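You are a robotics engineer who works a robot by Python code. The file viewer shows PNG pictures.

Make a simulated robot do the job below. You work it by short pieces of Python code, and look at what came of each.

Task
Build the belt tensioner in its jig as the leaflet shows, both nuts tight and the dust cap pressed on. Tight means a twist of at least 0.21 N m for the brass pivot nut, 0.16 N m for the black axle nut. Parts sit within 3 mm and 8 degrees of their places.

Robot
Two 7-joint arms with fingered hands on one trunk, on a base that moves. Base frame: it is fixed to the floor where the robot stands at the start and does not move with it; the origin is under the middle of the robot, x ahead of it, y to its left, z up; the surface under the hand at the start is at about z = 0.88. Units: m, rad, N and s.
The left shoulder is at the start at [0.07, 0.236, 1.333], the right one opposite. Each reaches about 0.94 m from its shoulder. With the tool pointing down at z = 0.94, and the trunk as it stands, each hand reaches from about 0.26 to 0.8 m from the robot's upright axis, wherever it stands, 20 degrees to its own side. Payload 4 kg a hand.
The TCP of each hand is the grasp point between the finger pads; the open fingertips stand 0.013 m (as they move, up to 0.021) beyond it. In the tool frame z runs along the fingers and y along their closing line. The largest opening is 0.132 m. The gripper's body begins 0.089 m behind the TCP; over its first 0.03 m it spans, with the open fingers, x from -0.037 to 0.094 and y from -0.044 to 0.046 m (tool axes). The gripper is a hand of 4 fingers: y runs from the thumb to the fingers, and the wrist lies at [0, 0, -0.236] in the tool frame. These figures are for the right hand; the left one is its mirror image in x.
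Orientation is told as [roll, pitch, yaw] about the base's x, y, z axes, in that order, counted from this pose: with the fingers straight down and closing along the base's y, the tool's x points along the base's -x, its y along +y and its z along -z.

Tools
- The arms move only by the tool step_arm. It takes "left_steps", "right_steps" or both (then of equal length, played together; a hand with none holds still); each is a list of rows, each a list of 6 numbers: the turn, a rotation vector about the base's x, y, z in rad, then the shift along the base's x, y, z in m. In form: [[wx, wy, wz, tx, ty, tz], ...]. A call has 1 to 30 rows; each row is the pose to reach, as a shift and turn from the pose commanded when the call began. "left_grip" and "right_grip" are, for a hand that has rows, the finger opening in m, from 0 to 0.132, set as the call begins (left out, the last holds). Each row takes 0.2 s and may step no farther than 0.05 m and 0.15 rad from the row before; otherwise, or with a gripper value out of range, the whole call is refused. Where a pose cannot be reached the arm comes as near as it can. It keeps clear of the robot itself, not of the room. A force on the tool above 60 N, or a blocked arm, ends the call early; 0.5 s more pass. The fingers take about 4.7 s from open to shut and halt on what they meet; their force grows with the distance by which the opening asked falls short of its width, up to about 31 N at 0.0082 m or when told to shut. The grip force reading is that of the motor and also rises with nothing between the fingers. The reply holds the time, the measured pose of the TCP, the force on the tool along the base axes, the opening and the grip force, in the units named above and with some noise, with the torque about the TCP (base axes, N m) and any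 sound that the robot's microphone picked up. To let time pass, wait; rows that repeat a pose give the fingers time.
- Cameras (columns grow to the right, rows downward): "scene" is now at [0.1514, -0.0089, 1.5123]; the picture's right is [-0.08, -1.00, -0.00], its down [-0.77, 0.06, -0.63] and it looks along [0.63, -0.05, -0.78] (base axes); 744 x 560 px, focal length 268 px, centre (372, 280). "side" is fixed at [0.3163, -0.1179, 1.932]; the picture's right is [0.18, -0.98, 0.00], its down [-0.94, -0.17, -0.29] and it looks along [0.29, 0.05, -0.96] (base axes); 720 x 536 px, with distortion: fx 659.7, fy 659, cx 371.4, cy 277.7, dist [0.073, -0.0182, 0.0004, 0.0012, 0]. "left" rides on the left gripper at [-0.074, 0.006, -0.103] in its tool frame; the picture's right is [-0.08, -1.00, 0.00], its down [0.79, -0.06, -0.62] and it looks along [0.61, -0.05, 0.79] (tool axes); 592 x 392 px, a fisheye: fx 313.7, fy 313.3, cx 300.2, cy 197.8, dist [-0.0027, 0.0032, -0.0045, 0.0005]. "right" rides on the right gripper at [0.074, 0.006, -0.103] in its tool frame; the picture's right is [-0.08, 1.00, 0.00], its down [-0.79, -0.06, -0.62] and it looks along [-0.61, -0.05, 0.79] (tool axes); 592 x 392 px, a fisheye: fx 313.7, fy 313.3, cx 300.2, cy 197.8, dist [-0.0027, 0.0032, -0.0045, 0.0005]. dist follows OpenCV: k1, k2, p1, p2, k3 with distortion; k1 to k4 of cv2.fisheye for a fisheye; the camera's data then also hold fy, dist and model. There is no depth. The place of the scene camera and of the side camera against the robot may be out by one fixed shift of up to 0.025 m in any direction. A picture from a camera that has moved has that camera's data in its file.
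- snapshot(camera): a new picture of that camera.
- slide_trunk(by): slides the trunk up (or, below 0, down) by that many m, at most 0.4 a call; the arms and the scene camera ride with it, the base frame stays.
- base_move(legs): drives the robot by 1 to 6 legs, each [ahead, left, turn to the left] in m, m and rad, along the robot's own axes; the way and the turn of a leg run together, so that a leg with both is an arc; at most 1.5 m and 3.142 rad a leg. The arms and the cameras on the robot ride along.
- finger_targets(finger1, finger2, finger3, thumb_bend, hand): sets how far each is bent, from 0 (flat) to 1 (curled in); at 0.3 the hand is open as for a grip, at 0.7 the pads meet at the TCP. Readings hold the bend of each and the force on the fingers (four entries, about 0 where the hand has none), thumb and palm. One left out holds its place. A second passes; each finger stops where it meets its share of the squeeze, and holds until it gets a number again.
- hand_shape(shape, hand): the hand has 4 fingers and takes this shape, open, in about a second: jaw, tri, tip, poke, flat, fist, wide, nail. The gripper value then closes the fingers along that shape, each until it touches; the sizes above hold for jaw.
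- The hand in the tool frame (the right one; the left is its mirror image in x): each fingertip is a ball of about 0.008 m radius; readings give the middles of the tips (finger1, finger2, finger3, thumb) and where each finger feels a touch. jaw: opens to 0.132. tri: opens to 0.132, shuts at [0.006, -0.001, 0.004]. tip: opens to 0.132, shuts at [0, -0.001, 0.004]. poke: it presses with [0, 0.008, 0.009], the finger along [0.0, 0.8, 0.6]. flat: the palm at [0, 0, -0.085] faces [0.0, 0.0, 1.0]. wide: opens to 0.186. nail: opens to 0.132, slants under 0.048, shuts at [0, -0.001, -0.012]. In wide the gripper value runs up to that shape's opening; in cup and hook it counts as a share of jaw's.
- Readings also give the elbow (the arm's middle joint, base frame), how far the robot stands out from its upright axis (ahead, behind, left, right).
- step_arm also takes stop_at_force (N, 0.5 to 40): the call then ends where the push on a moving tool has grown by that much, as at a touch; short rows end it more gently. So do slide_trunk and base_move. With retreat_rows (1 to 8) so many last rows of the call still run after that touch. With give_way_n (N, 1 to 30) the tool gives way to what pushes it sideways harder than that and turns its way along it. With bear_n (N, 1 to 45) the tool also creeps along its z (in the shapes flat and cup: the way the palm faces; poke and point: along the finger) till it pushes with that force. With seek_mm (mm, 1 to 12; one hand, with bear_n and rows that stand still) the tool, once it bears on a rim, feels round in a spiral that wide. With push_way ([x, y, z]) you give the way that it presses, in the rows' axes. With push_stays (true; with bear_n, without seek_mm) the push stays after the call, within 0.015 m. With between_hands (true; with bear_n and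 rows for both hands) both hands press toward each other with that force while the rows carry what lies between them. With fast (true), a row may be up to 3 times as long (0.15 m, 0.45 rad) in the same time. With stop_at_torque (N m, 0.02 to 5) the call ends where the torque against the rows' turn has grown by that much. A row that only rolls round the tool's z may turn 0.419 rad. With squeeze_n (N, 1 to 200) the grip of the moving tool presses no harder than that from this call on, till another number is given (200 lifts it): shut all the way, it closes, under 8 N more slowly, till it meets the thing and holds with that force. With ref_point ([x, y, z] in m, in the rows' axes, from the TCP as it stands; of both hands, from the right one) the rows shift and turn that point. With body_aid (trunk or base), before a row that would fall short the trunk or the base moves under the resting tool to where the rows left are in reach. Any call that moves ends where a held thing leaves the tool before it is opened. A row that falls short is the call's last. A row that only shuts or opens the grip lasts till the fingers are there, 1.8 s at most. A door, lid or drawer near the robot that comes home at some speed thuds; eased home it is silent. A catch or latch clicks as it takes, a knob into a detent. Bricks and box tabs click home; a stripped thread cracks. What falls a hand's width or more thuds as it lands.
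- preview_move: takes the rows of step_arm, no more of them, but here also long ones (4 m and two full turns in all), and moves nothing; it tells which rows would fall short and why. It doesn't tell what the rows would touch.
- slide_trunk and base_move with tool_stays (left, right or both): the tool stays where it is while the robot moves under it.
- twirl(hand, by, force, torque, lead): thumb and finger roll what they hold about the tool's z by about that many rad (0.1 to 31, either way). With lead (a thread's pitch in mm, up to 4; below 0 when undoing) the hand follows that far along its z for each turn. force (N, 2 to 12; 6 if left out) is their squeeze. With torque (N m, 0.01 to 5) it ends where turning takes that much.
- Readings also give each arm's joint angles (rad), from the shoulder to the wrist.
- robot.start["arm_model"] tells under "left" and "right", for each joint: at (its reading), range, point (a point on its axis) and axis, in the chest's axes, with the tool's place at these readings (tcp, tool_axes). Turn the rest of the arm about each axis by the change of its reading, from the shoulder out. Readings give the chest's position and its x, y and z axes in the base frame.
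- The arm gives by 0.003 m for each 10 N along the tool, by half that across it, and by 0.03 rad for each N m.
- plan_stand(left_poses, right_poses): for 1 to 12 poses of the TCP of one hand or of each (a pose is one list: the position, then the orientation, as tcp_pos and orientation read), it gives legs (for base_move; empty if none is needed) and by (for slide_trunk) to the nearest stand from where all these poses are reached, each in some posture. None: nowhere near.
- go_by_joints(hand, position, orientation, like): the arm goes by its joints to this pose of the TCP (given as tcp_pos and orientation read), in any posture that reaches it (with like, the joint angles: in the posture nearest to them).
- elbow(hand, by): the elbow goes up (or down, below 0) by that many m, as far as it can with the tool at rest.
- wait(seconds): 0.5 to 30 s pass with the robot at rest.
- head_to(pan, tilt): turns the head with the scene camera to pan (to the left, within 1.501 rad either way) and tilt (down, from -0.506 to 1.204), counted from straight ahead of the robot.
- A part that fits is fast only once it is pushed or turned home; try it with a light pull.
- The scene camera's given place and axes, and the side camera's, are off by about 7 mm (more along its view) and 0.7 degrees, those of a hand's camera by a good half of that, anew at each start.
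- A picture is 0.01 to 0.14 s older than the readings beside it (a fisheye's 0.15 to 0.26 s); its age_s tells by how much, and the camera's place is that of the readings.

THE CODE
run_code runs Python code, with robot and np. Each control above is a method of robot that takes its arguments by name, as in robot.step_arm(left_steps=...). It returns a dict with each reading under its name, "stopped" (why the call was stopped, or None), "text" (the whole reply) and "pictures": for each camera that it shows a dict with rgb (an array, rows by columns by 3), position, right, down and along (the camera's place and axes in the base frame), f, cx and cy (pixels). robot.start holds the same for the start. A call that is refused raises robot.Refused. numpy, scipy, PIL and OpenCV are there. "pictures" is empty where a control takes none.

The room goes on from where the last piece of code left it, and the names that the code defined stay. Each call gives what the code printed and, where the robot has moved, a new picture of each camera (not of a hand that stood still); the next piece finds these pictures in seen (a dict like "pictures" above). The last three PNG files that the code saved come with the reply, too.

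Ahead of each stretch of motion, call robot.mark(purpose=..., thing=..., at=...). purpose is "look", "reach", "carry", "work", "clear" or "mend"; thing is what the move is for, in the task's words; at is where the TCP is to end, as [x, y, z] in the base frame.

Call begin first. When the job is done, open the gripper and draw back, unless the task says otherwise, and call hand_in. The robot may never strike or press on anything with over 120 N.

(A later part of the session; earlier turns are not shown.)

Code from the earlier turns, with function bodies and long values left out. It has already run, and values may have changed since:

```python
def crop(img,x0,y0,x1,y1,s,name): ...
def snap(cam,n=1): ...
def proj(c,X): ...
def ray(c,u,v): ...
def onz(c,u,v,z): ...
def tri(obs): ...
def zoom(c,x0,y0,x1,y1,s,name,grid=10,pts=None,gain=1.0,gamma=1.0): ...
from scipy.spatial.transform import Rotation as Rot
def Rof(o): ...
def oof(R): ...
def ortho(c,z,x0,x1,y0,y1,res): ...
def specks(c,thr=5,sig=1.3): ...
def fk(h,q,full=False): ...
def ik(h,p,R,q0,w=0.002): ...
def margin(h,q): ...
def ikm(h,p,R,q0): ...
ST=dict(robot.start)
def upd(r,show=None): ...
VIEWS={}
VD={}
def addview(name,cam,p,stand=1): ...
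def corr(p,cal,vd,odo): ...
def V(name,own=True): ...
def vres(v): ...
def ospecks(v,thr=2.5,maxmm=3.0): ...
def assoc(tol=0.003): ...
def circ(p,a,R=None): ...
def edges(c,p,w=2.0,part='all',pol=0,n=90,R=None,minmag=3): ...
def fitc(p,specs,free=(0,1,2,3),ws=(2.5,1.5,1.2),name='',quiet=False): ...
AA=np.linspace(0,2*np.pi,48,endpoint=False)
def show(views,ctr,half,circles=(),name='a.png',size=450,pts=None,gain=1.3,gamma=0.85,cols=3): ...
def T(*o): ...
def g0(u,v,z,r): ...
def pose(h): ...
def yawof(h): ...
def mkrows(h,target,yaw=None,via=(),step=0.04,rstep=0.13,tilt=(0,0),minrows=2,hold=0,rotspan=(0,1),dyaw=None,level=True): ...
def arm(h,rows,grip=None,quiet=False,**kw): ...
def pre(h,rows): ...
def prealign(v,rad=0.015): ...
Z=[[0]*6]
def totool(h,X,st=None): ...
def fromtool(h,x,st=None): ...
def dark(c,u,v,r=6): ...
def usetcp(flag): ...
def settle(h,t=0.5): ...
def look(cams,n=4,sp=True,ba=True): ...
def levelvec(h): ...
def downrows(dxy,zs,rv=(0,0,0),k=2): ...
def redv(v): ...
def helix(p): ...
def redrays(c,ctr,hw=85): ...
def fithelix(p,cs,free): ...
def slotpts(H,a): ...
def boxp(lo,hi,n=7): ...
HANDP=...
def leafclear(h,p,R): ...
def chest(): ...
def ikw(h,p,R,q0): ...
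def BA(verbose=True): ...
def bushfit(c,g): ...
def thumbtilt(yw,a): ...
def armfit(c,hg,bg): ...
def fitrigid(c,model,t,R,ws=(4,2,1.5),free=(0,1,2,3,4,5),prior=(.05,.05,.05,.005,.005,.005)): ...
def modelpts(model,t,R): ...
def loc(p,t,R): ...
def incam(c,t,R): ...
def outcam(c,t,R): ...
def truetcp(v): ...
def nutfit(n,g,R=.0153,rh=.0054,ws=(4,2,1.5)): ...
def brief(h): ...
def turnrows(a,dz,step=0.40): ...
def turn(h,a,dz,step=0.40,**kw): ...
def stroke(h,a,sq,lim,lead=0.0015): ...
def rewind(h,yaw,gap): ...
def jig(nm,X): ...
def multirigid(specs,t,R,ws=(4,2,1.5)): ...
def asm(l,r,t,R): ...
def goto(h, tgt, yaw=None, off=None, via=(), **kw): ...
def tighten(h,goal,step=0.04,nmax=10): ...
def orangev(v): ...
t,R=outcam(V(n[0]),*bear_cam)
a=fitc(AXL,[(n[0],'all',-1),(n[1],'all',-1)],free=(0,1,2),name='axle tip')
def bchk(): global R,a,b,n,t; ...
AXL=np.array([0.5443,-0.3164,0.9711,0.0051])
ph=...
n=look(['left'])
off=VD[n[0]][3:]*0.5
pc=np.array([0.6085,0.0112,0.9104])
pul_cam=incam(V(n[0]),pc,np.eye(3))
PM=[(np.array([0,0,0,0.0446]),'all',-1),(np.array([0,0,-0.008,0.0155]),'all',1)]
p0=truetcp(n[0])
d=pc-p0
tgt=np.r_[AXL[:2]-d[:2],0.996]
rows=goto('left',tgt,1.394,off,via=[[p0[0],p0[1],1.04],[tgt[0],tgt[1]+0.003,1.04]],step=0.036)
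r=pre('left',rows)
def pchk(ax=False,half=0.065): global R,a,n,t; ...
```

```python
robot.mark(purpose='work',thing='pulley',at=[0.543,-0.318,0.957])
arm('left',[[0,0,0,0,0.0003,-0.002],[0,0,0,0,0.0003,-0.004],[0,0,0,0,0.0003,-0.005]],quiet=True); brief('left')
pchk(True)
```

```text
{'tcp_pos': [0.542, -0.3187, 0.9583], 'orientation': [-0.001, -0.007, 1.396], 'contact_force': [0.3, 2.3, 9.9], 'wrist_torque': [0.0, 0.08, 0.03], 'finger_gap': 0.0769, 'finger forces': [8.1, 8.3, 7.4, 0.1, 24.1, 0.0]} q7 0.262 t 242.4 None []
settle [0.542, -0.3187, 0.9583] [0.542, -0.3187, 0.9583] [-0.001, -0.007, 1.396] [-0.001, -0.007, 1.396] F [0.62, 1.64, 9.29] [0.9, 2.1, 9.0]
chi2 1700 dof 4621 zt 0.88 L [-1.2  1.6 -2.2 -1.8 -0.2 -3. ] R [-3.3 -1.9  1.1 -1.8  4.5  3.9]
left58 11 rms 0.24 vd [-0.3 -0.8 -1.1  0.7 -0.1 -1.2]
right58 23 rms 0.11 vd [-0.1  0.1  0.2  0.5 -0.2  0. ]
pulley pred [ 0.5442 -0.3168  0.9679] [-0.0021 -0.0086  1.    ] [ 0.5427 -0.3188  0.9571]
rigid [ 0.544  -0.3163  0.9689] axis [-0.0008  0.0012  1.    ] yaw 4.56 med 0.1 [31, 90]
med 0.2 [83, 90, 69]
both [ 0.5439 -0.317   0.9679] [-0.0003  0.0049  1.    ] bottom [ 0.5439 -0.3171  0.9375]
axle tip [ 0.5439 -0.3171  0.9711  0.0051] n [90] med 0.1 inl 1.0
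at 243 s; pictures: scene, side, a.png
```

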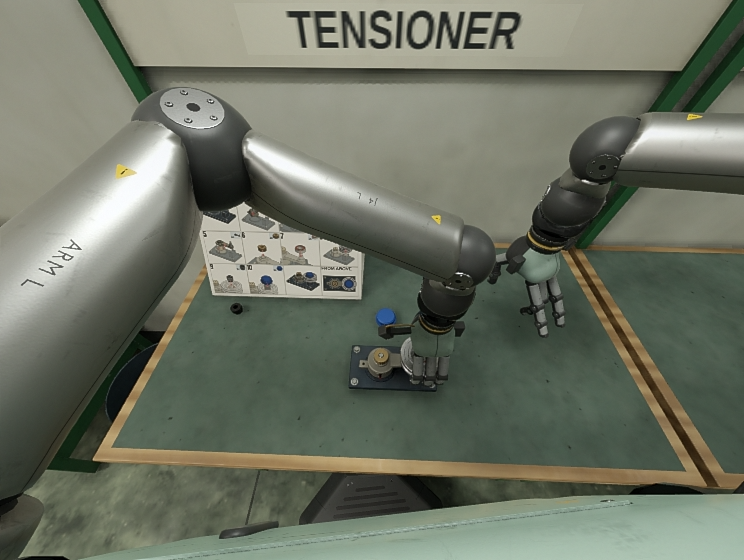

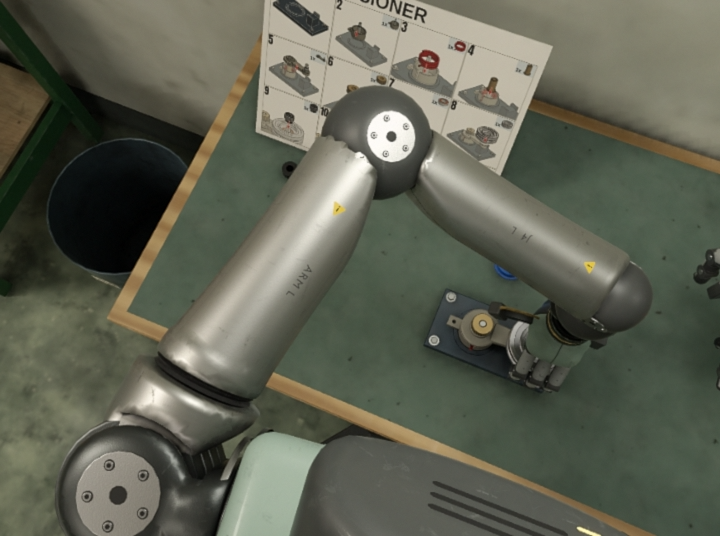

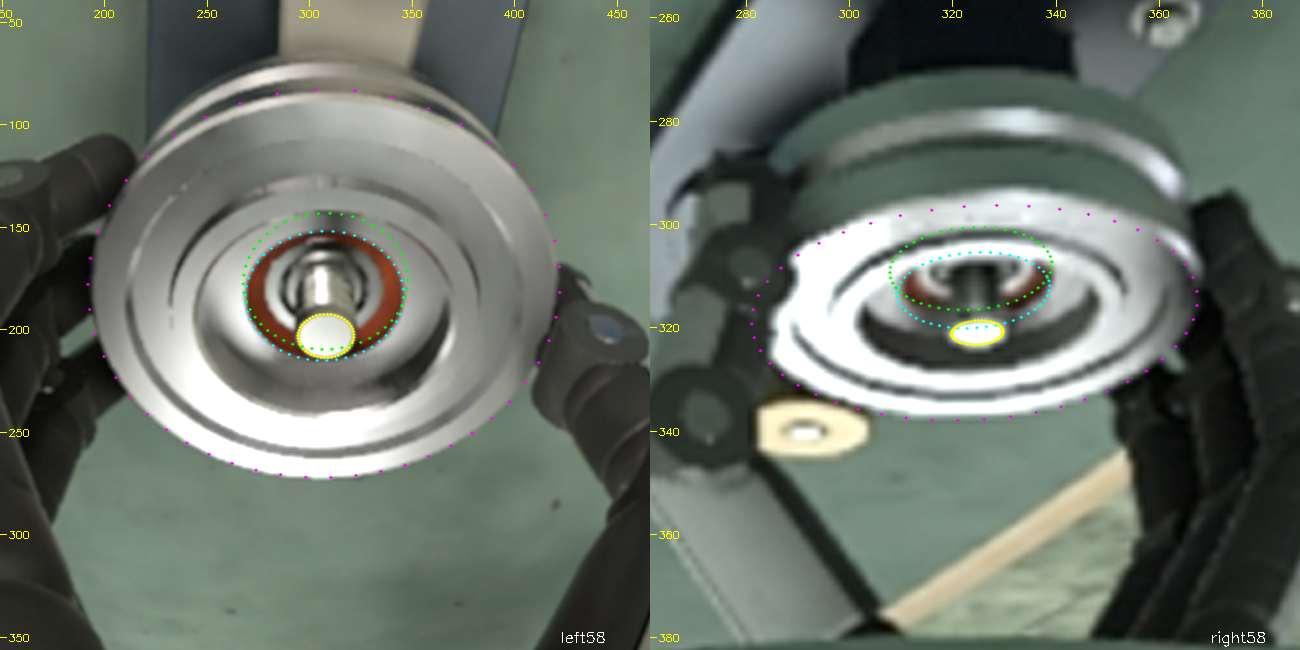

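```python
def goodviews(X,k=9):
    good=[]
    for v in VIEWS:
        if v in VD:
            c=V(v); d=np.array(X)-c['position']
            if d@c['along']>0.05:
                uv=proj(c,X)[0]
                if 10<uv[0]<c['rgb'].shape[1]-10 and 10<uv[1]<c['rgb'].shape[0]-10: good.append((round(float(np.linalg.norm(d)/c['f']*300),3),v,round(float(np.degrees(np.arcsin(-d[2]/np.linalg.norm(d)))))))
    good.sort(); return good[:k]
bn=np.array([0.782,0.115,0.901,0.013])
g=goodviews(bn[:3],30); print(g)
show([x[1] for x in g[:10]]+['side0','scene48'],np.r_[bn[:2],0.89],0.03,[bn,np.r_[bn[:2],0.88,0.011]],'a.png',size=350,cols=4)
```

```text
[(0.169, 'left32', 34), (0.18, 'left31', 39), (0.208, 'left8', 28), (0.209, 'left9', 28), (0.226, 'left14', 52), (0.229, 'left6', 36), (0.303, 'left3', 20), (0.34, 'left2', 32), (0.456, 'left11', 17), (0.456, 'left12', 17), (0.457, 'left13', 17), (0.463, 'left10', 20), (0.472, 'right16', 12), (0.473, 'right17', 12), (0.473, 'right18', 12), (0.479, 'left37', 19), (0.487, 'left36', 19), (0.487, 'right20', 14), (0.49, 'right15', 16), (0.505, 'right19', 21), (0.518, 'side0', 63), (0.518, 'side1', 63), (0.518, 'side14', 63), (0.518, 'side21', 63), (0.518, 'side25', 63), (0.518, 'side26', 63), (0.518, 'side28', 63), (0.518, 'side29', 63), (0.518, 'side30', 63), (0.518, 'side31', 63)]
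at 243 s; pictures: a.png
```

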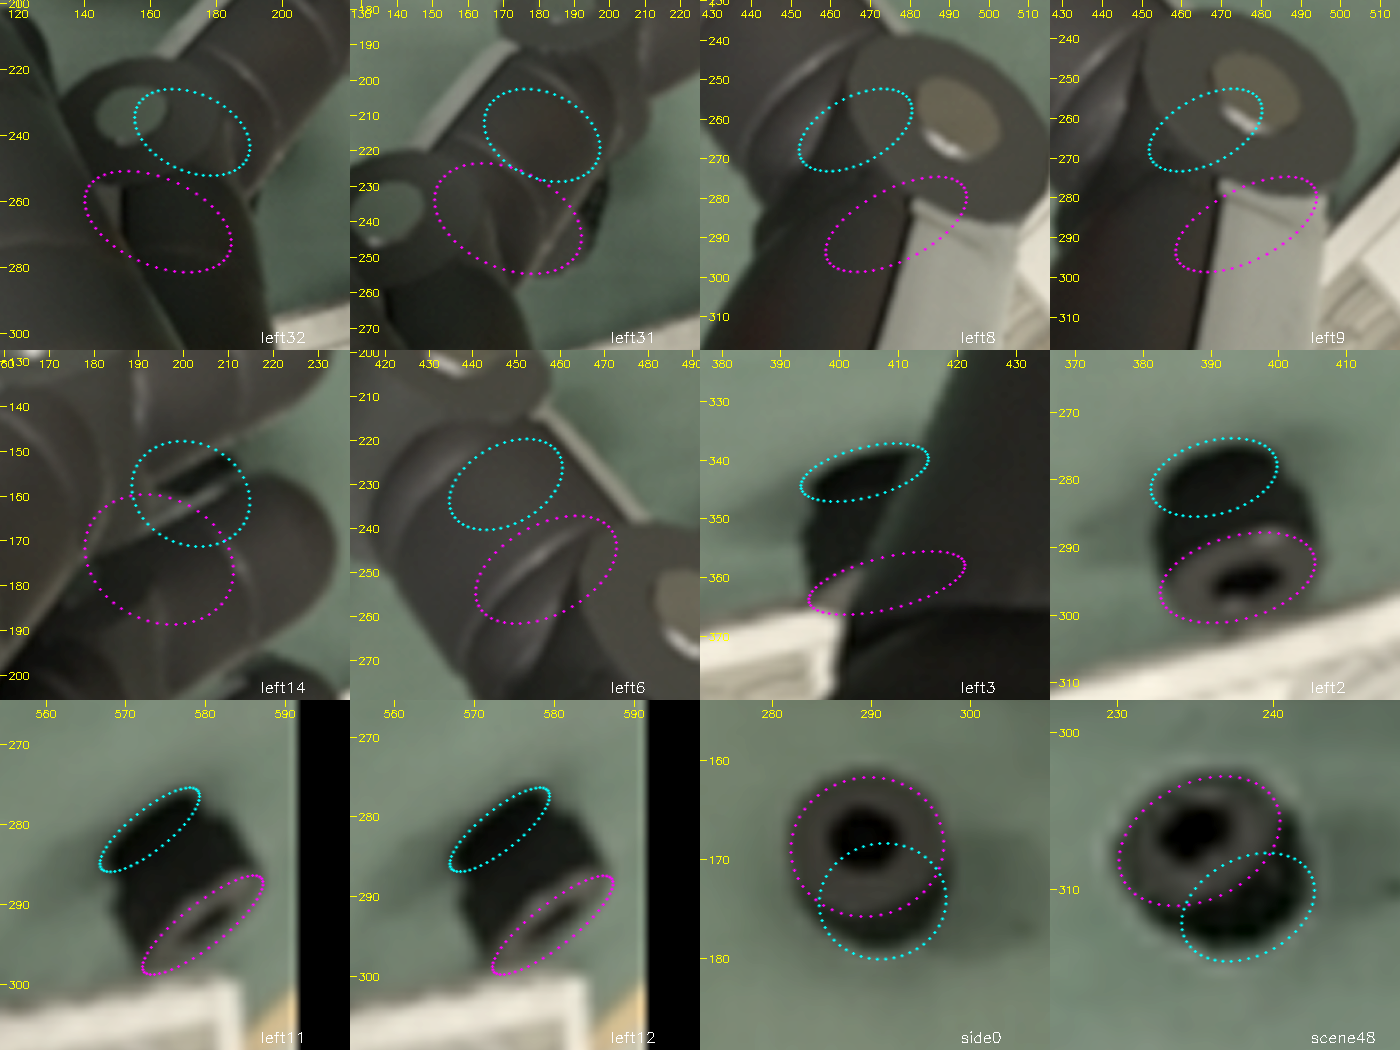

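```python
bh=fitc([0.782,0.115,0.901,0.0055],[(v,'all',1) for v in ['left2','left11','left12','side0','scene48']],free=(0,1,2,3),ws=(1.5,1.2),name='hole')
print(HANDP.min(0),HANDP.max(0))
for y in range(100,260,10):
    print(y,[round(leafclear('left',np.r_[bh[:2],z],Rof([0,0,np.radians(y)])),3) for z in (0.90,0.93,0.97,1.02)])
```

```text
hole [0.7834 0.116  0.9008 0.006 ] n [90, 86, 74, 90, 90] med 0.16 inl 0.78
[-0.058 -0.07  -0.28 ] [0.095 0.08  0.013]
100 [np.float64(0.001), np.float64(0.002), np.float64(0.02), np.float64(0.045)]
110 [np.float64(0.002), np.float64(0.003), np.float64(0.023), np.float64(0.048)]
120 [np.float64(0.001), np.float64(0.008), np.float64(0.028), np.float64(0.053)]
130 [np.float64(0.002), np.float64(0.014), np.float64(0.034), np.float64(0.059)]
140 [np.float64(0.007), np.float64(0.022), np.float64(0.042), np.float64(0.067)]
150 [np.float64(0.017), np.float64(0.031), np.float64(0.051), np.float64(0.076)]
160 [np.float64(0.017), np.float64(0.031), np.float64(0.051), np.float64(0.076)]
170 [np.float64(0.014), np.float64(0.029), np.float64(0.049), np.float64(0.074)]
180 [np.float64(0.003), np.float64(0.018), np.float64(0.038), np.float64(0.063)]
190 [np.float64(0.002), np.float64(0.008), np.float64(0.028), np.float64(0.052)]
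200 [np.float64(0.002), np.float64(0.002), np.float64(0.019), np.float64(0.044)]
210 [np.float64(0.002), np.float64(0.002), np.float64(0.012), np.float64(0.037)]
220 [np.float64(0.002), np.float64(0.002), np.float64(0.008), np.float64(0.033)]
230 [np.float64(0.002), np.float64(0.002), np.float64(0.005), np.float64(0.03)]
240 [np.float64(0.001), np.float64(0.002), np.float64(0.005), np.float64(0.03)]
250 [np.float64(0.001), np.float64(0.002), np.float64(0.007), np.float64(0.032)]
at 243 s; pictures: none, as the robot has not moved
```

```python
ex=np.array([[sx*0.031,y,z] for sx in(-1,0,1) for y,z in[(0.111,-0.013),(0.10,0.0),(0.085,0.012),(0.10,-0.05),(0.085,-0.08)]])
HANDP=np.vstack([HANDP,ex])
yb=np.radians(158); Rg=Rof([0,0,yb])
tgt=np.r_[bh[:2],0.9005]-Rg@[0,-0.0015,0]; hov=tgt+[0,0,0.03]
print('clear',leafclear('left',tgt,Rg))
p0=truetcp('left58')
robot.mark(purpose='clear',thing='pulley',at=[float(p0[0]),float(p0[1])+0.03,1.01])
arm('left',[[0,0,0,0,0,0.0015],[0,0,0,0,0,0.003],[0,0,0,0,0,0.003],[0,0,0,0,0,0.003]],grip=0.104,quiet=True); brief('left')
if max(ST['left_finger forces'])<0.6:
    arm('left',mkrows('left',p0+[0.015,0.03,0.055],1.5,via=[p0+[0,0,0.05]],step=0.03,rotspan=(0.4,1)),quiet=True); brief('left')
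    robot.mark(purpose='reach',thing='black axle nut',at=[float(x) for x in tgt])
    upd(robot.hand_shape(shape='tip',hand='left'))
    n=look(['left','right'])
    t,R=multirigid([(n[0],*PM[0]),(n[0],*PM[1]),(n[1],PM[0][0],[(-20,200)],-1)],np.r_[AXL[:2],0.968],np.eye(3)); print('pulley',t,R[:,2])
    a=fitc(AXL,[(n[0],'all',-1),(n[1],'all',-1)],free=(0,1,2),name='axle tip')
    show(n,t,0.065,[circ([*t,.0446],AA,R),circ([*(t+R@[0,0,-.008]),.0155],AA,R),a],'a.png',size=650)
    rows=mkrows('left',hov,yb,via=[[hov[0]-0.03,hov[1]-0.02,1.03]],step=0.042,rotspan=(0,0.8))
    P=pose('left')[0]+np.array(rows)[:,3:]
    print(np.c_[P,[leafclear('left',p,Rot.from_rotvec(r_[:3]).as_matrix()@pose('left')[1]) for p,r_ in zip(P,rows)]]); r=pre('left',rows)
```

```text
clear 0.017571313383191806
{'tcp_pos': [0.5408, -0.3178, 0.9563], 'orientation': [-0.003, -0.009, 1.392], 'contact_force': [-0.6, 0.1, 1.3], 'wrist_torque': [-0.01, 0.01, -0.01], 'finger_gap': 0.0976, 'finger forces': [0.0, 0.0, 0.0, 0.1, 0.0, 0.1]} q7 0.264 t 244.2 None []
{'tcp_pos': [0.5596, -0.2882, 1.0106], 'orientation': [-0.001, 0.005, 1.501], 'contact_force': [-0.1, -0.3, 0.5], 'wrist_torque': [-0.02, -0.02, 0.0], 'finger_gap': 0.1038, 'finger forces': [0.0, 0.1, 0.0, 0.1, 0.0, 0.0]} q7 0.351 t 245.6 None []
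chi2 1727 dof 4703 zt 0.88 L [-1.3  1.6 -2.2 -1.8 -0.2 -3. ] R [-3.3 -1.9  1.1 -1.8  4.5  3.9]
left59 15 rms 0.14 vd [-1.8 -0.1  0.3  0.1 -0.   0.7]
right59 26 rms 0.14 vd [-0.1  0.1  0.3  0.4 -0.2 -0. ]
med 0.15 [90, 90, 55]
pulley [ 0.5443 -0.3164  0.9684] [0.0062 0.0218 0.9997]
axle tip [ 0.5441 -0.3171  0.9712  0.0051] n [90, 90] med 0.13 inl 0.98
[[ 0.5649 -0.2776  1.0109  0.1736]
 [ 0.5771 -0.2534  1.012   0.1594]
 [ 0.5942 -0.2199  1.013   0.1431]
 [ 0.6113 -0.1865  1.0136  0.1354]
 [ 0.6286 -0.153   1.0135  0.1297]
 [ 0.6459 -0.1197  1.0128  0.1242]
 [ 0.6634 -0.0864  1.0111  0.119 ]
 [ 0.6809 -0.0533  1.0085  0.1139]
 [ 0.6987 -0.0204  1.0044  0.1084]
 [ 0.7166  0.0121  0.9985  0.1024]
 [ 0.7347  0.0439  0.99    0.0903]
 [ 0.7529  0.0743  0.9772  0.0738]
 [ 0.7704  0.1007  0.9574  0.0537]
 [ 0.78    0.1123  0.9387  0.0383]
 [ 0.7829  0.1146  0.9305  0.0322]]
15 rows: every row is in reach
left fingertips at the last pose, as now bent (base frame): [[0.725, 0.03, 0.94], [0.756, 0.045, 0.926], [0.767, 0.012, 0.941], [0.811, 0.182, 0.927]]
at 246 s; pictures: scene, left, side, a.png
```

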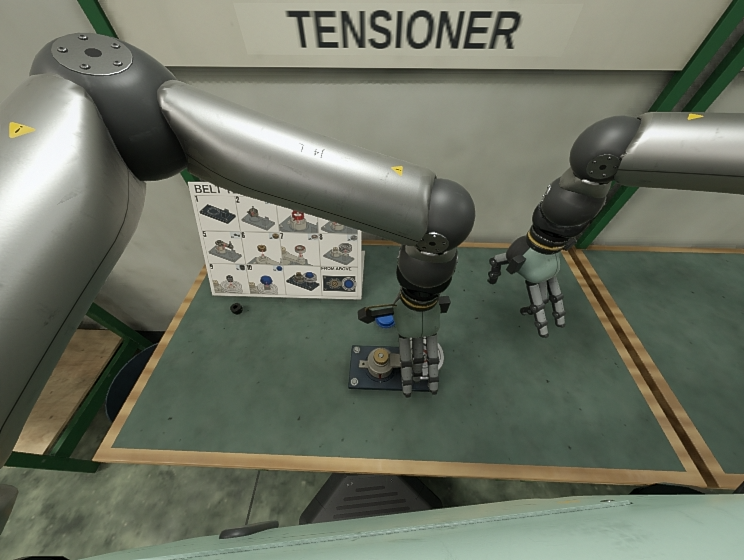

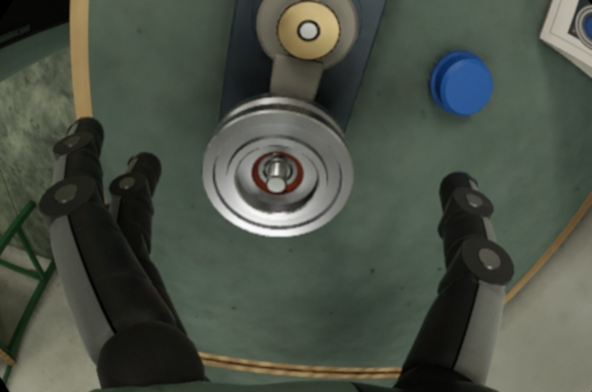

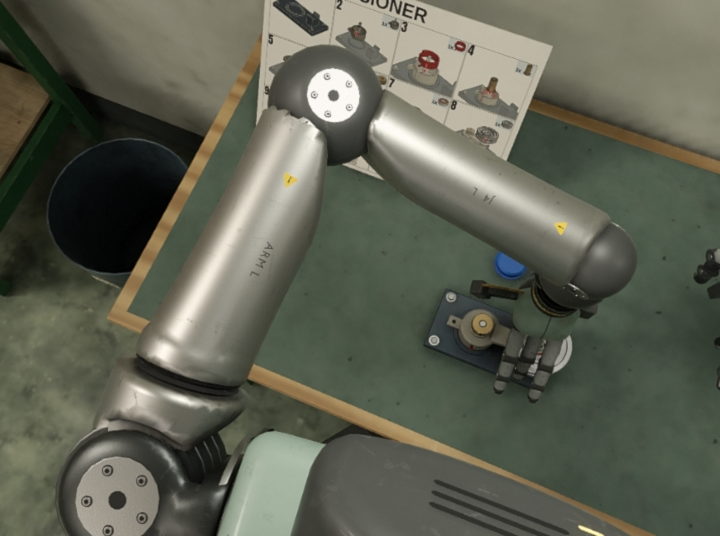

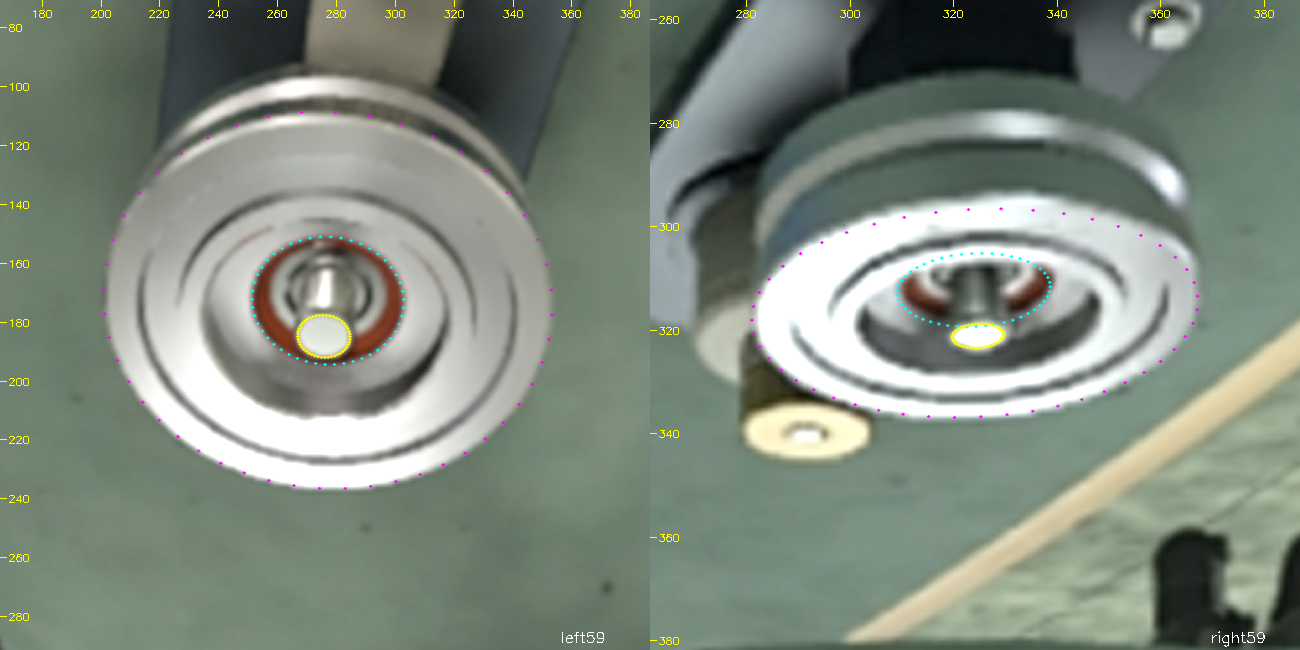

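```python
AXL=np.array([0.5441,-0.3170,0.9711,0.0051])
arm('left',rows,grip=0.046,quiet=True); brief('left'); settle('left'); n=look(['left'])
def bright(v,g=3.0):
    c=dict(V(v)) if isinstance(v,str) else dict(v); c['rgb']=np.clip(c['rgb']*g,0,255).astype(np.uint8); return c
bh2=fitc(bh,[(bright(v),'all',1) for v in [n[0],'left2','left11','side0']],free=(0,1,2,3),ws=(3,1.5,1.2),name='hole')
show(n,np.r_[bh[:2],0.893],0.03,[bh2,np.r_[bh2[:3],0.0135],np.r_[bh2[:2],0.88,0.0105]],'a.png',size=900,gain=2.2)
```

```text
{'tcp_pos': [0.7837, 0.1124, 0.9322], 'orientation': [0.001, -0.003, 2.757], 'contact_force': [0.8, -0.2, -0.2], 'wrist_torque': [0.01, 0.0, -0.04], 'finger_gap': 0.0461, 'finger forces': [0.1, 0.0, 0.0, 0.0, 0.1, 0.1]} q7 0.476 t 250.7 None []
settle [0.7837, 0.1124, 0.9322] [0.7837, 0.1125, 0.9321] [0.001, -0.003, 2.757] [0.001, -0.003, 2.757] F [-0.03, -0.14, 0.11] [-0.2, -0.5, -0.5]
chi2 1746 dof 4715 zt 0.88 L [-1.3  1.6 -2.1 -1.8 -0.2 -3. ] R [-3.3 -1.9  1.1 -1.8  4.5  3.9]
left60 6 rms 0.53 vd [ 0.6 -0.1 -0.3  0.2  0.4 -0.4]
hole [0.7832 0.1155 0.9014 0.0061] n [89, 90, 75, 90] med 0.25 inl 0.77
at 251 s; pictures: scene, left, side, a.png
```

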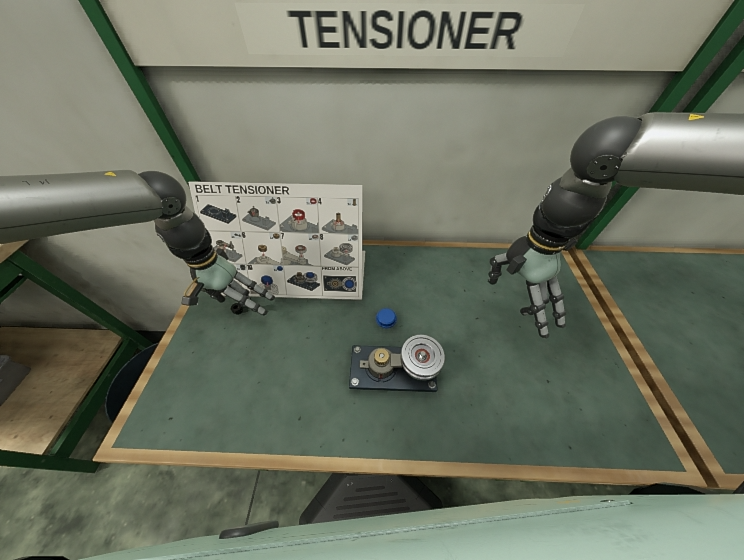

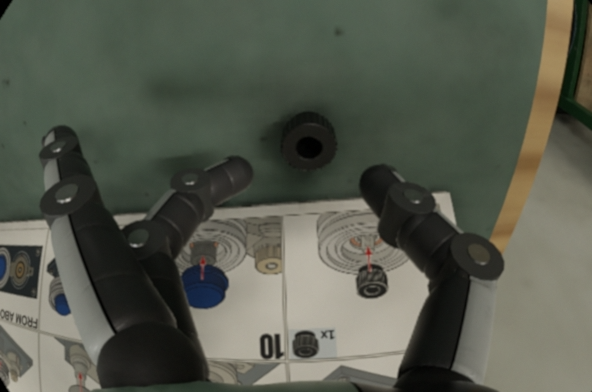

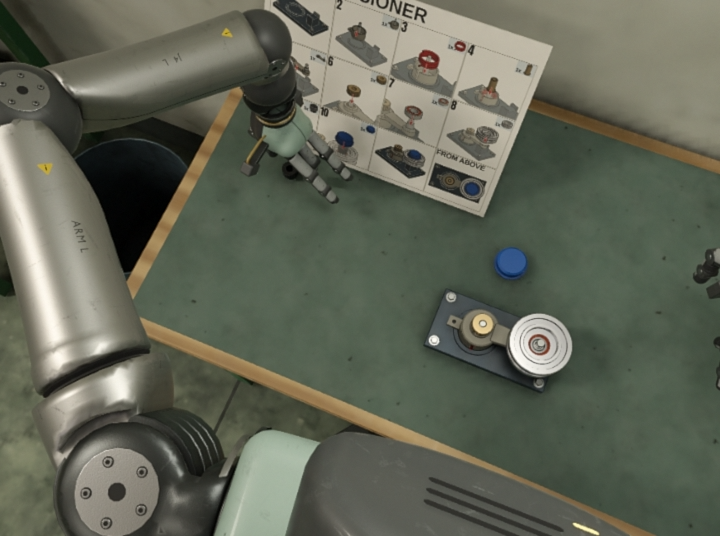

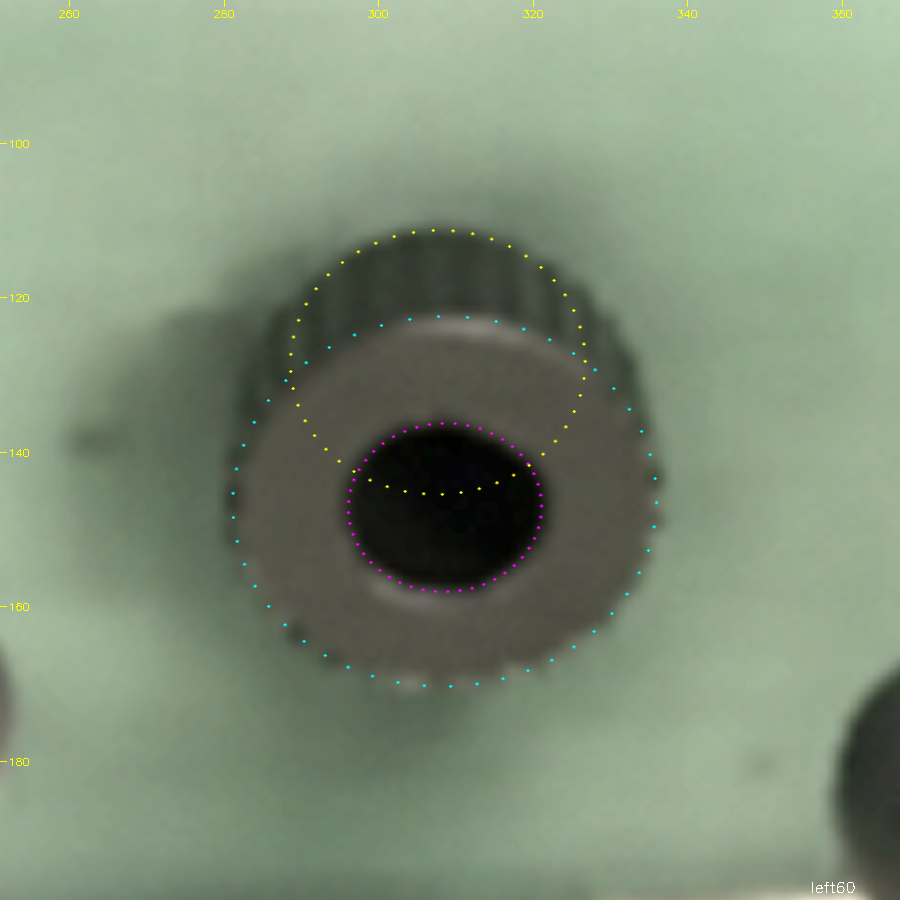

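```python
tgt=np.r_[bh2[:2],0.9008]-Rg@[0,-0.0015,0]
d=tgt-truetcp(n[0]); print(d, levelvec('left'))
arm('left',downrows(d[:2],[0.007,0.018,0.026,-d[2]-0.001]),grip=0.038,quiet=True); brief('left'); settle('left'); n0=n[0]; n=look(['left'])
bh3=fitc(bh2,[(bright(v),'all',1) for v in [n[0]]],free=(0,1),ws=(5,3,1.5),name='hole')
bt3=fitc(np.r_[bh3[:3],0.0135],[(bright(n[0],2),'far',1),(bright(n[0],2),'near',-1)],free=(0,1,3),ws=(3,1.5),name='top')
print((bh3[:3]-truetcp(n[0]))@pose('left')[1], ST['left_fingertips'])
show(n,np.r_[bh[:2],0.895],0.035,[bh3,bt3],'a.png',size=900,gain=2.2)
```

```text
[-0.0013  0.0013 -0.0309] [-0.0002 -0.0032 -0.    ]
{'tcp_pos': [0.7824, 0.1149, 0.9009], 'orientation': [0.001, -0.003, 2.757], 'contact_force': [0.3, -0.4, -0.2], 'wrist_torque': [-0.02, 0.03, 0.0], 'finger_gap': 0.0372, 'finger forces': [0.1, 0.0, 0.0, 0.0, 0.0, 0.0]} q7 0.464 t 252.5 None []
settle [0.7824, 0.1149, 0.9009] [0.7826, 0.1149, 0.9009] [0.001, -0.003, 2.757] [0.001, -0.003, 2.757] F [0.28, 0.0, 0.12] [0.4, 0.3, 0.5]
chi2 1746 dof 4717 zt 0.88 L [-1.3  1.6 -2.2 -1.8 -0.2 -3. ] R [-3.3 -1.9  1.1 -1.8  4.5  3.9]
left61 1 rms 0.03 vd [ 0.  -0.  -0.   0.4 -0.   0.1]
hole [0.7824 0.1158 0.9014 0.0061] n [79] med 0.23 inl 0.72
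top [0.783  0.1159 0.9014 0.0137] n [31, 30] med 0.26 inl 0.7
[-0.0008 -0.0006 -0.0004] [[-0.023, 0.0984, -0.009], [0.0001, 0.0268, 0.0051], [0.0231, 0.0964, -0.0059], [0.0003, -0.0292, 0.0037]]
at 253 s; pictures: scene, left, side, a.png
```

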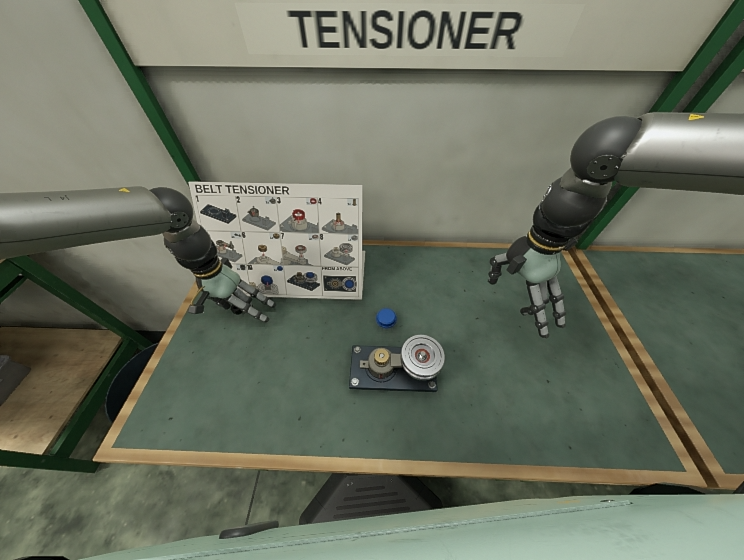

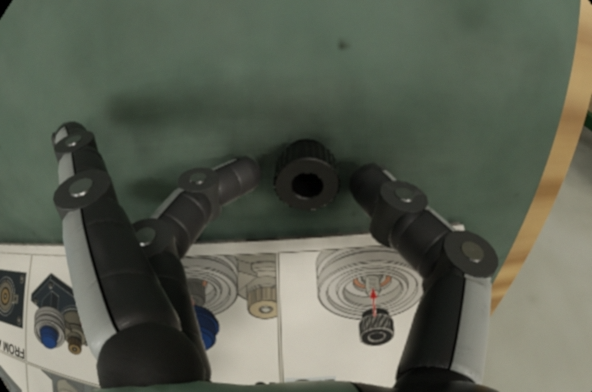

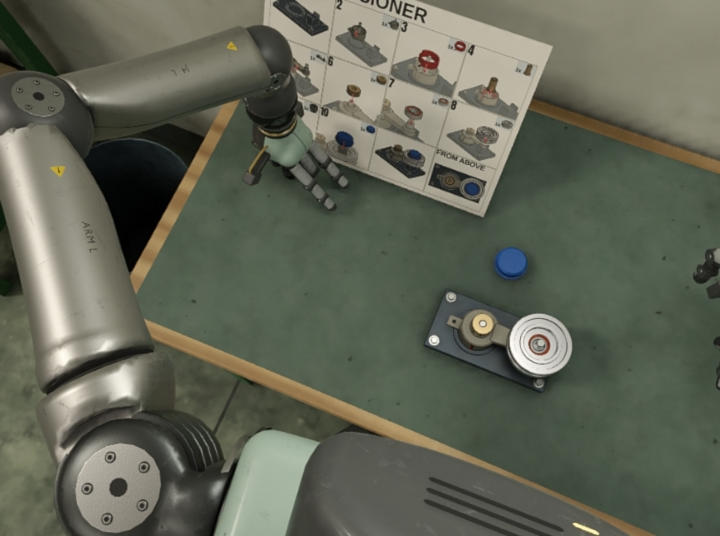

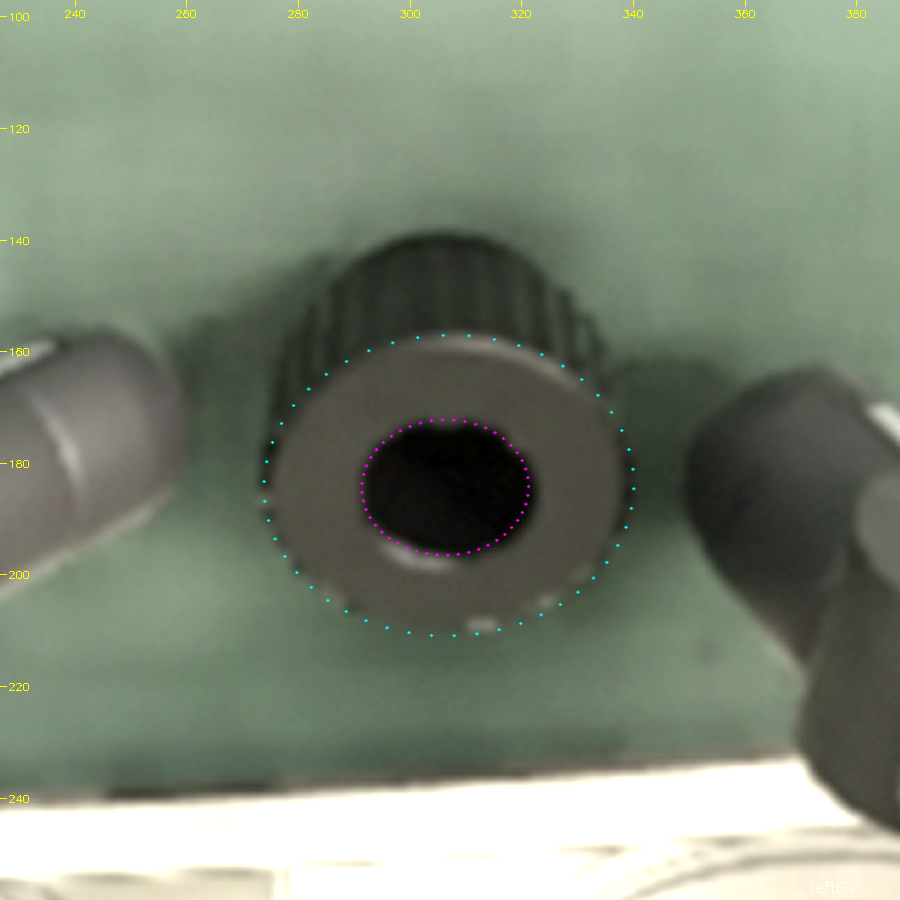

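```python
arm('left',Z*2,grip=0.0,squeeze_n=10); n=look(['left'],sp=True)
bh4=fitc(np.r_[bt3[:3],0.0061],[(bright(v),'all',1) for v in [n[0]]],free=(0,1),ws=(5,3,1.5),name='hole')
bt4=fitc(np.r_[bh4[:3],0.0135],[(bright(n[0],2),'far',1),(bright(n[0],2),'near',-1)],free=(0,1,3),ws=(3,1.5),name='top')
print((bt4[:3]-truetcp(n[0]))@pose('left')[1])
show(['left61',n[0]],np.r_[bh[:2],0.895],0.035,[bh4,bt4],'a.png',size=650,gain=2.2)
```

```text
time_s: 254.7 | left_tcp_pos: [0.7826, 0.1148, 0.9008] | left_orientation: [0.001, -0.003, 2.757] | left_contact_force: [-0.1, -0.6, 0.0] | left_mean force: [0.09, -0.05, 0.14] | left_wrist_torque: [0.0, -0.04, 0.02] | left_finger_gap: 0.0243 | left_gripper_force: 9.7 | left_shape: tip | left_bend: [0.18, 0.64, 0.17, 0.62] | left_finger forces: [0.1, 8.8, 0.0, 0.0, 8.8, 0.0] | left_fingertips: [[-0.0227, 0.0856, -0.0001], [-0.0001, 0.0194, 0.0049], [0.0228, 0.0846, 0.0004], [-0.0001, -0.0215, 0.0036]] | left_touch: [-, [0.0, 0.0132, 0.005], -, [0.0, -0.0138, 0.0034]] | left_joint angles: [1.688, 0.731, -2.154, 1.484, -1.072, 0.129, 0.464] | left joints allow a turn about the tool's z of: [3.491, -2.618] | robot x, y, heading: [0.1872, -0.1556, -0.089] | chest position: [0.1926, -0.1544, 1.3318]
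chi2 1747 dof 4719 zt 0.88 L [-1.3  1.6 -2.2 -1.8 -0.2 -3. ] R [-3.3 -1.9  1.1 -1.8  4.5  3.9]
left62 1 rms 0.02 vd [ 0.  -0.  -0.   0.3  0.1  0.1]
hole [0.7831 0.1161 0.9014 0.0061] n [84] med 0.31 inl 0.69
top [0.783  0.1164 0.9014 0.0132] n [20, 40] med 0.35 inl 0.68
[-0.0004 -0.0015 -0.0006]
at 255 s; pictures: scene, left, side, a.png
```

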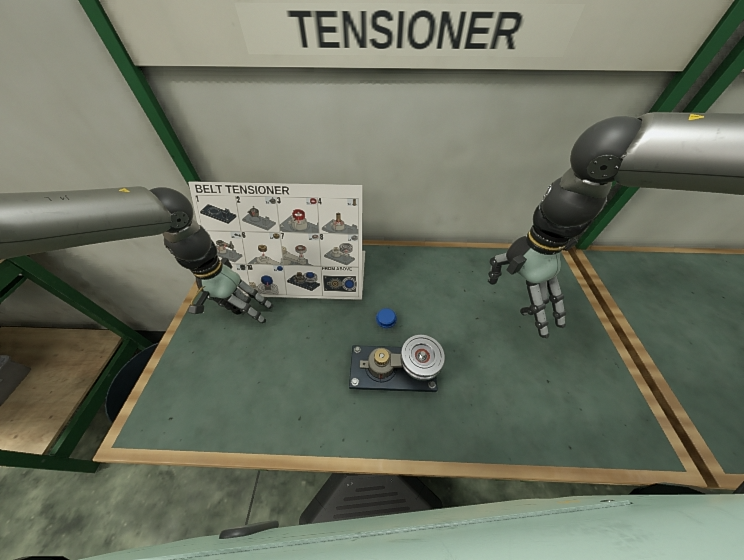

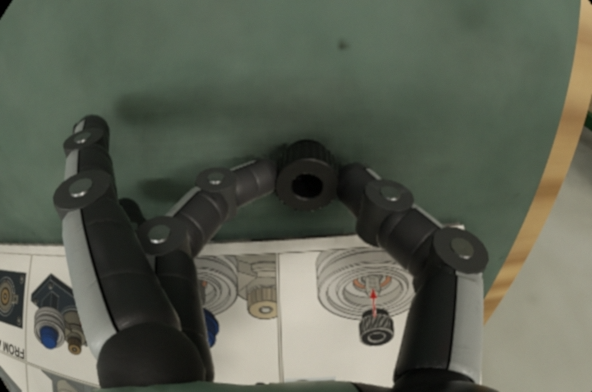

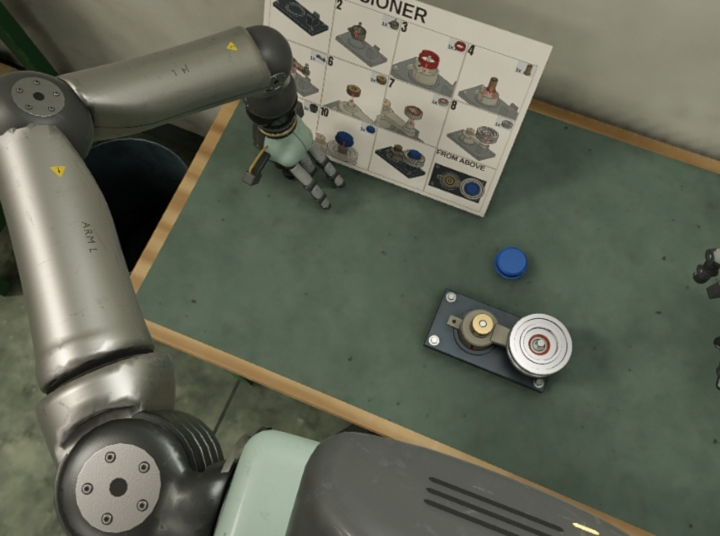

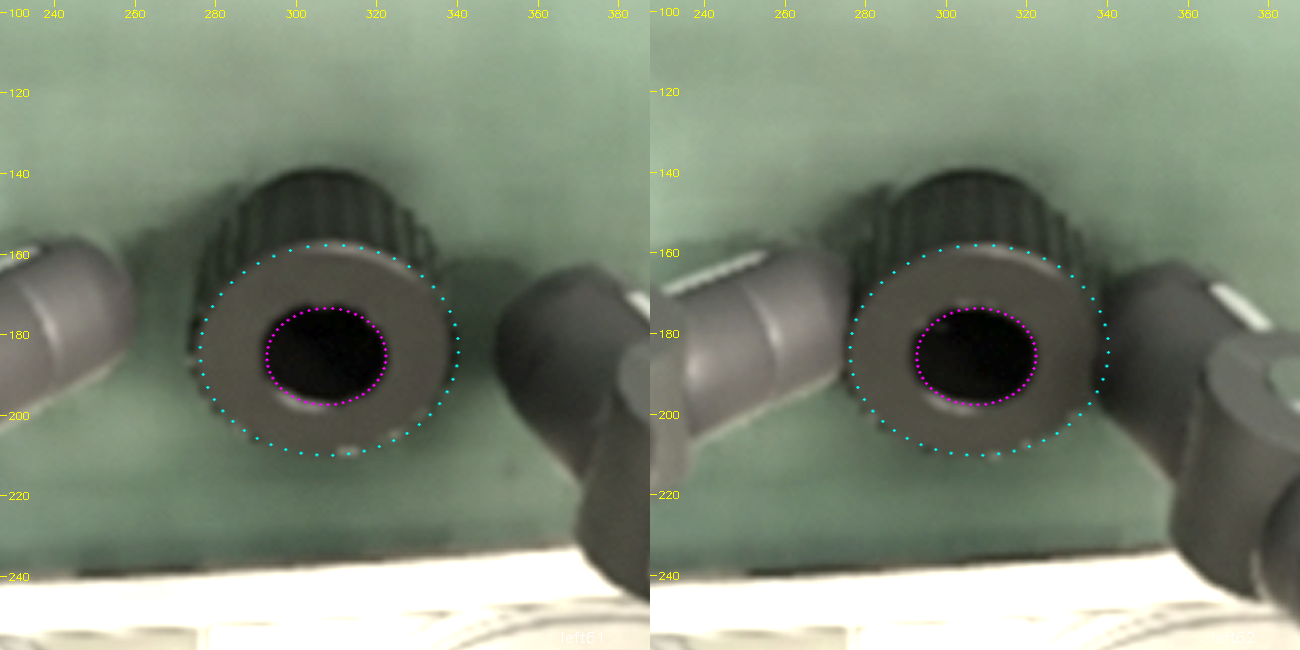

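```python
nc=np.array([0.7830,0.1160,0.9014]); nut_cam=incam(V(n[0]),nc,np.eye(3)); p0=truetcp(n[0]); ntool=(nc-p0)@pose('left')[1]; print(ntool)
ya=3.85
tgt=np.r_[AXL[:2],0]-Rof([0,0,ya])@ntool; tgt[2]=0.9711+0.021+0.006
robot.mark(purpose='carry',thing='black axle nut',at=[float(tgt[0]),float(tgt[1]),0.985])
rows=goto('left',tgt,None,None,via=[[p0[0]-0.01,p0[1],1.0],[tgt[0]+0.003,tgt[1]+0.005,1.06]],dyaw=ya-yawof('left'),step=0.04,rotspan=(0.2,0.92))
P=pose('left')[0]+np.array(rows)[:,3:]
cl=[leafclear('left',p,Rot.from_rotvec(r_[:3]).as_matrix()@pose('left')[1]) for p,r_ in zip(P,rows)]
print(np.c_[P,cl]); r=pre('left',rows)
```

```text
[-0.0003 -0.0011 -0.0005]
[[ 0.781   0.114   0.9127  0.0248]
 [ 0.7746  0.1062  0.9378  0.0413]
 [ 0.7609  0.0848  0.9654  0.0629]
 [ 0.7447  0.0572  0.9852  0.0815]
 [ 0.7278  0.0268  0.9997  0.0974]
 [ 0.7104 -0.0049  1.0106  0.1096]
 [ 0.693  -0.0373  1.019   0.1159]
 [ 0.6756 -0.0701  1.0255  0.1218]
 [ 0.6581 -0.1032  1.0306  0.1273]
 [ 0.6407 -0.1364  1.0347  0.1328]
 [ 0.6232 -0.1697  1.0379  0.1419]
 [ 0.6056 -0.203   1.0396  0.1561]
 [ 0.588  -0.2364  1.0393  0.1736]
 [ 0.5705 -0.2696  1.0355  0.1927]
 [ 0.5538 -0.3012  1.0239  0.2121]
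 [ 0.5461 -0.3157  1.0068  0.2201]
 [ 0.545  -0.3176  0.9981  0.2191]]
17 rows: every row is in reach
left fingertips at the last pose, as now bent (base frame): [[0.583, -0.398, 0.998], [0.557, -0.332, 0.993], [0.617, -0.367, 0.997], [0.531, -0.302, 0.995]]
at 255 s; pictures: scene, side
```

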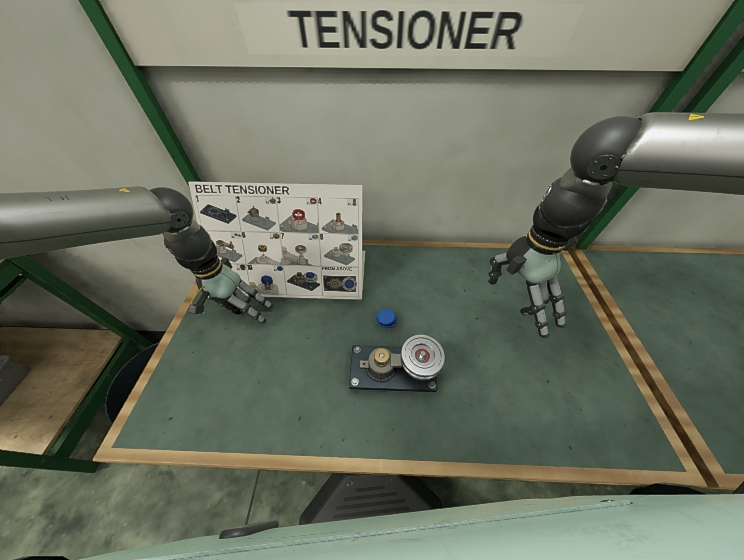

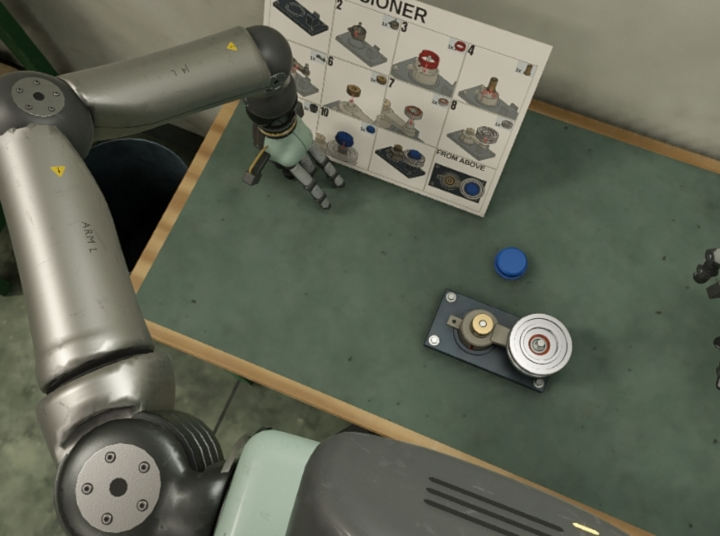

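```python
arm('left',rows,quiet=True); brief('left')
def nchk(pred=True,half=0.035,st=True):
    global n,t,R,hh,tp,ph
    if st: settle('left')
    n=look(['left','right'])
    if pred: t,R=outcam(V(n[0]),*nut_cam); print('nut pred',t,R[:,2],'tcp',truetcp(n[0]))
    hh=fitc(np.r_[t,0.0061],[(bright(v,2.5),'all',1) for v in n],free=(0,1,2),ws=(3,1.5,1.2),name='hole')
    tp=fitc(np.r_[hh[:3],0.0133],[(n[0],'far',1),(n[1],'far',1)],free=(0,1,2),ws=(3,1.5),name='top far edge')
    ph=fitc(np.r_[AXL[:2],0.968,0.0446],[(n[0],'far',-1),(n[1],'far',-1),(n[0],'near',-1)],free=(0,1,2),ws=(4,2,1.5),name='pulley')
    show(n,np.r_[AXL[:2],t[2]-0.012],half,[hh,np.r_[t,0.0135],np.r_[t+R@[0,0,-.0214],0.0105],AXL],'a.png',size=700,gain=1.6,gamma=0.7)
nchk()
```

```text
{'tcp_pos': [0.5437, -0.3187, 0.9993], 'orientation': [0.003, 0.001, -2.434], 'contact_force': [-0.9, 0.1, -0.9], 'wrist_torque': [-0.01, 0.0, 0.01], 'finger_gap': 0.0243, 'finger forces': [0.0, 8.6, 0.1, 0.1, 8.7, 0.1]} q7 2.724 t 259.2 None []
settle [0.5437, -0.3187, 0.9993] [0.5436, -0.3188, 0.9992] [0.003, 0.001, -2.434] [0.002, 0.001, -2.434] F [-0.09, -0.16, -0.25] [0.8, 0.2, -1.1]
chi2 1789 dof 4801 zt 0.88 L [-1.3  1.6 -2.2 -1.9 -0.1 -2.9] R [-3.3 -1.9  1.  -1.7  4.5  3.9]
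left63 18 rms 0.18 vd [ 1.5 -0.4 -0.5  0.7  0.5 -0.6]
right63 23 rms 0.12 vd [-0.2  0.1  0.3 -1.4 -0.7  0.9]
nut pred [ 0.5434 -0.3176  0.9992] [-0.0042 -0.0033  1.    ] tcp [ 0.5443 -0.3183  0.9986]
hole [ 0.5421 -0.3192  1.0018  0.0061] n [90, 22] med 0.35 inl 0.68
top far edge [ 0.5415 -0.3198  1.0024  0.0133] n [37, 4] med 0.18 inl 0.83
pulley [ 0.5435 -0.3178  0.9681  0.0446] n [28, 33, 39] med 0.28 inl 0.8
at 260 s; pictures: scene, left, side, a.png
```

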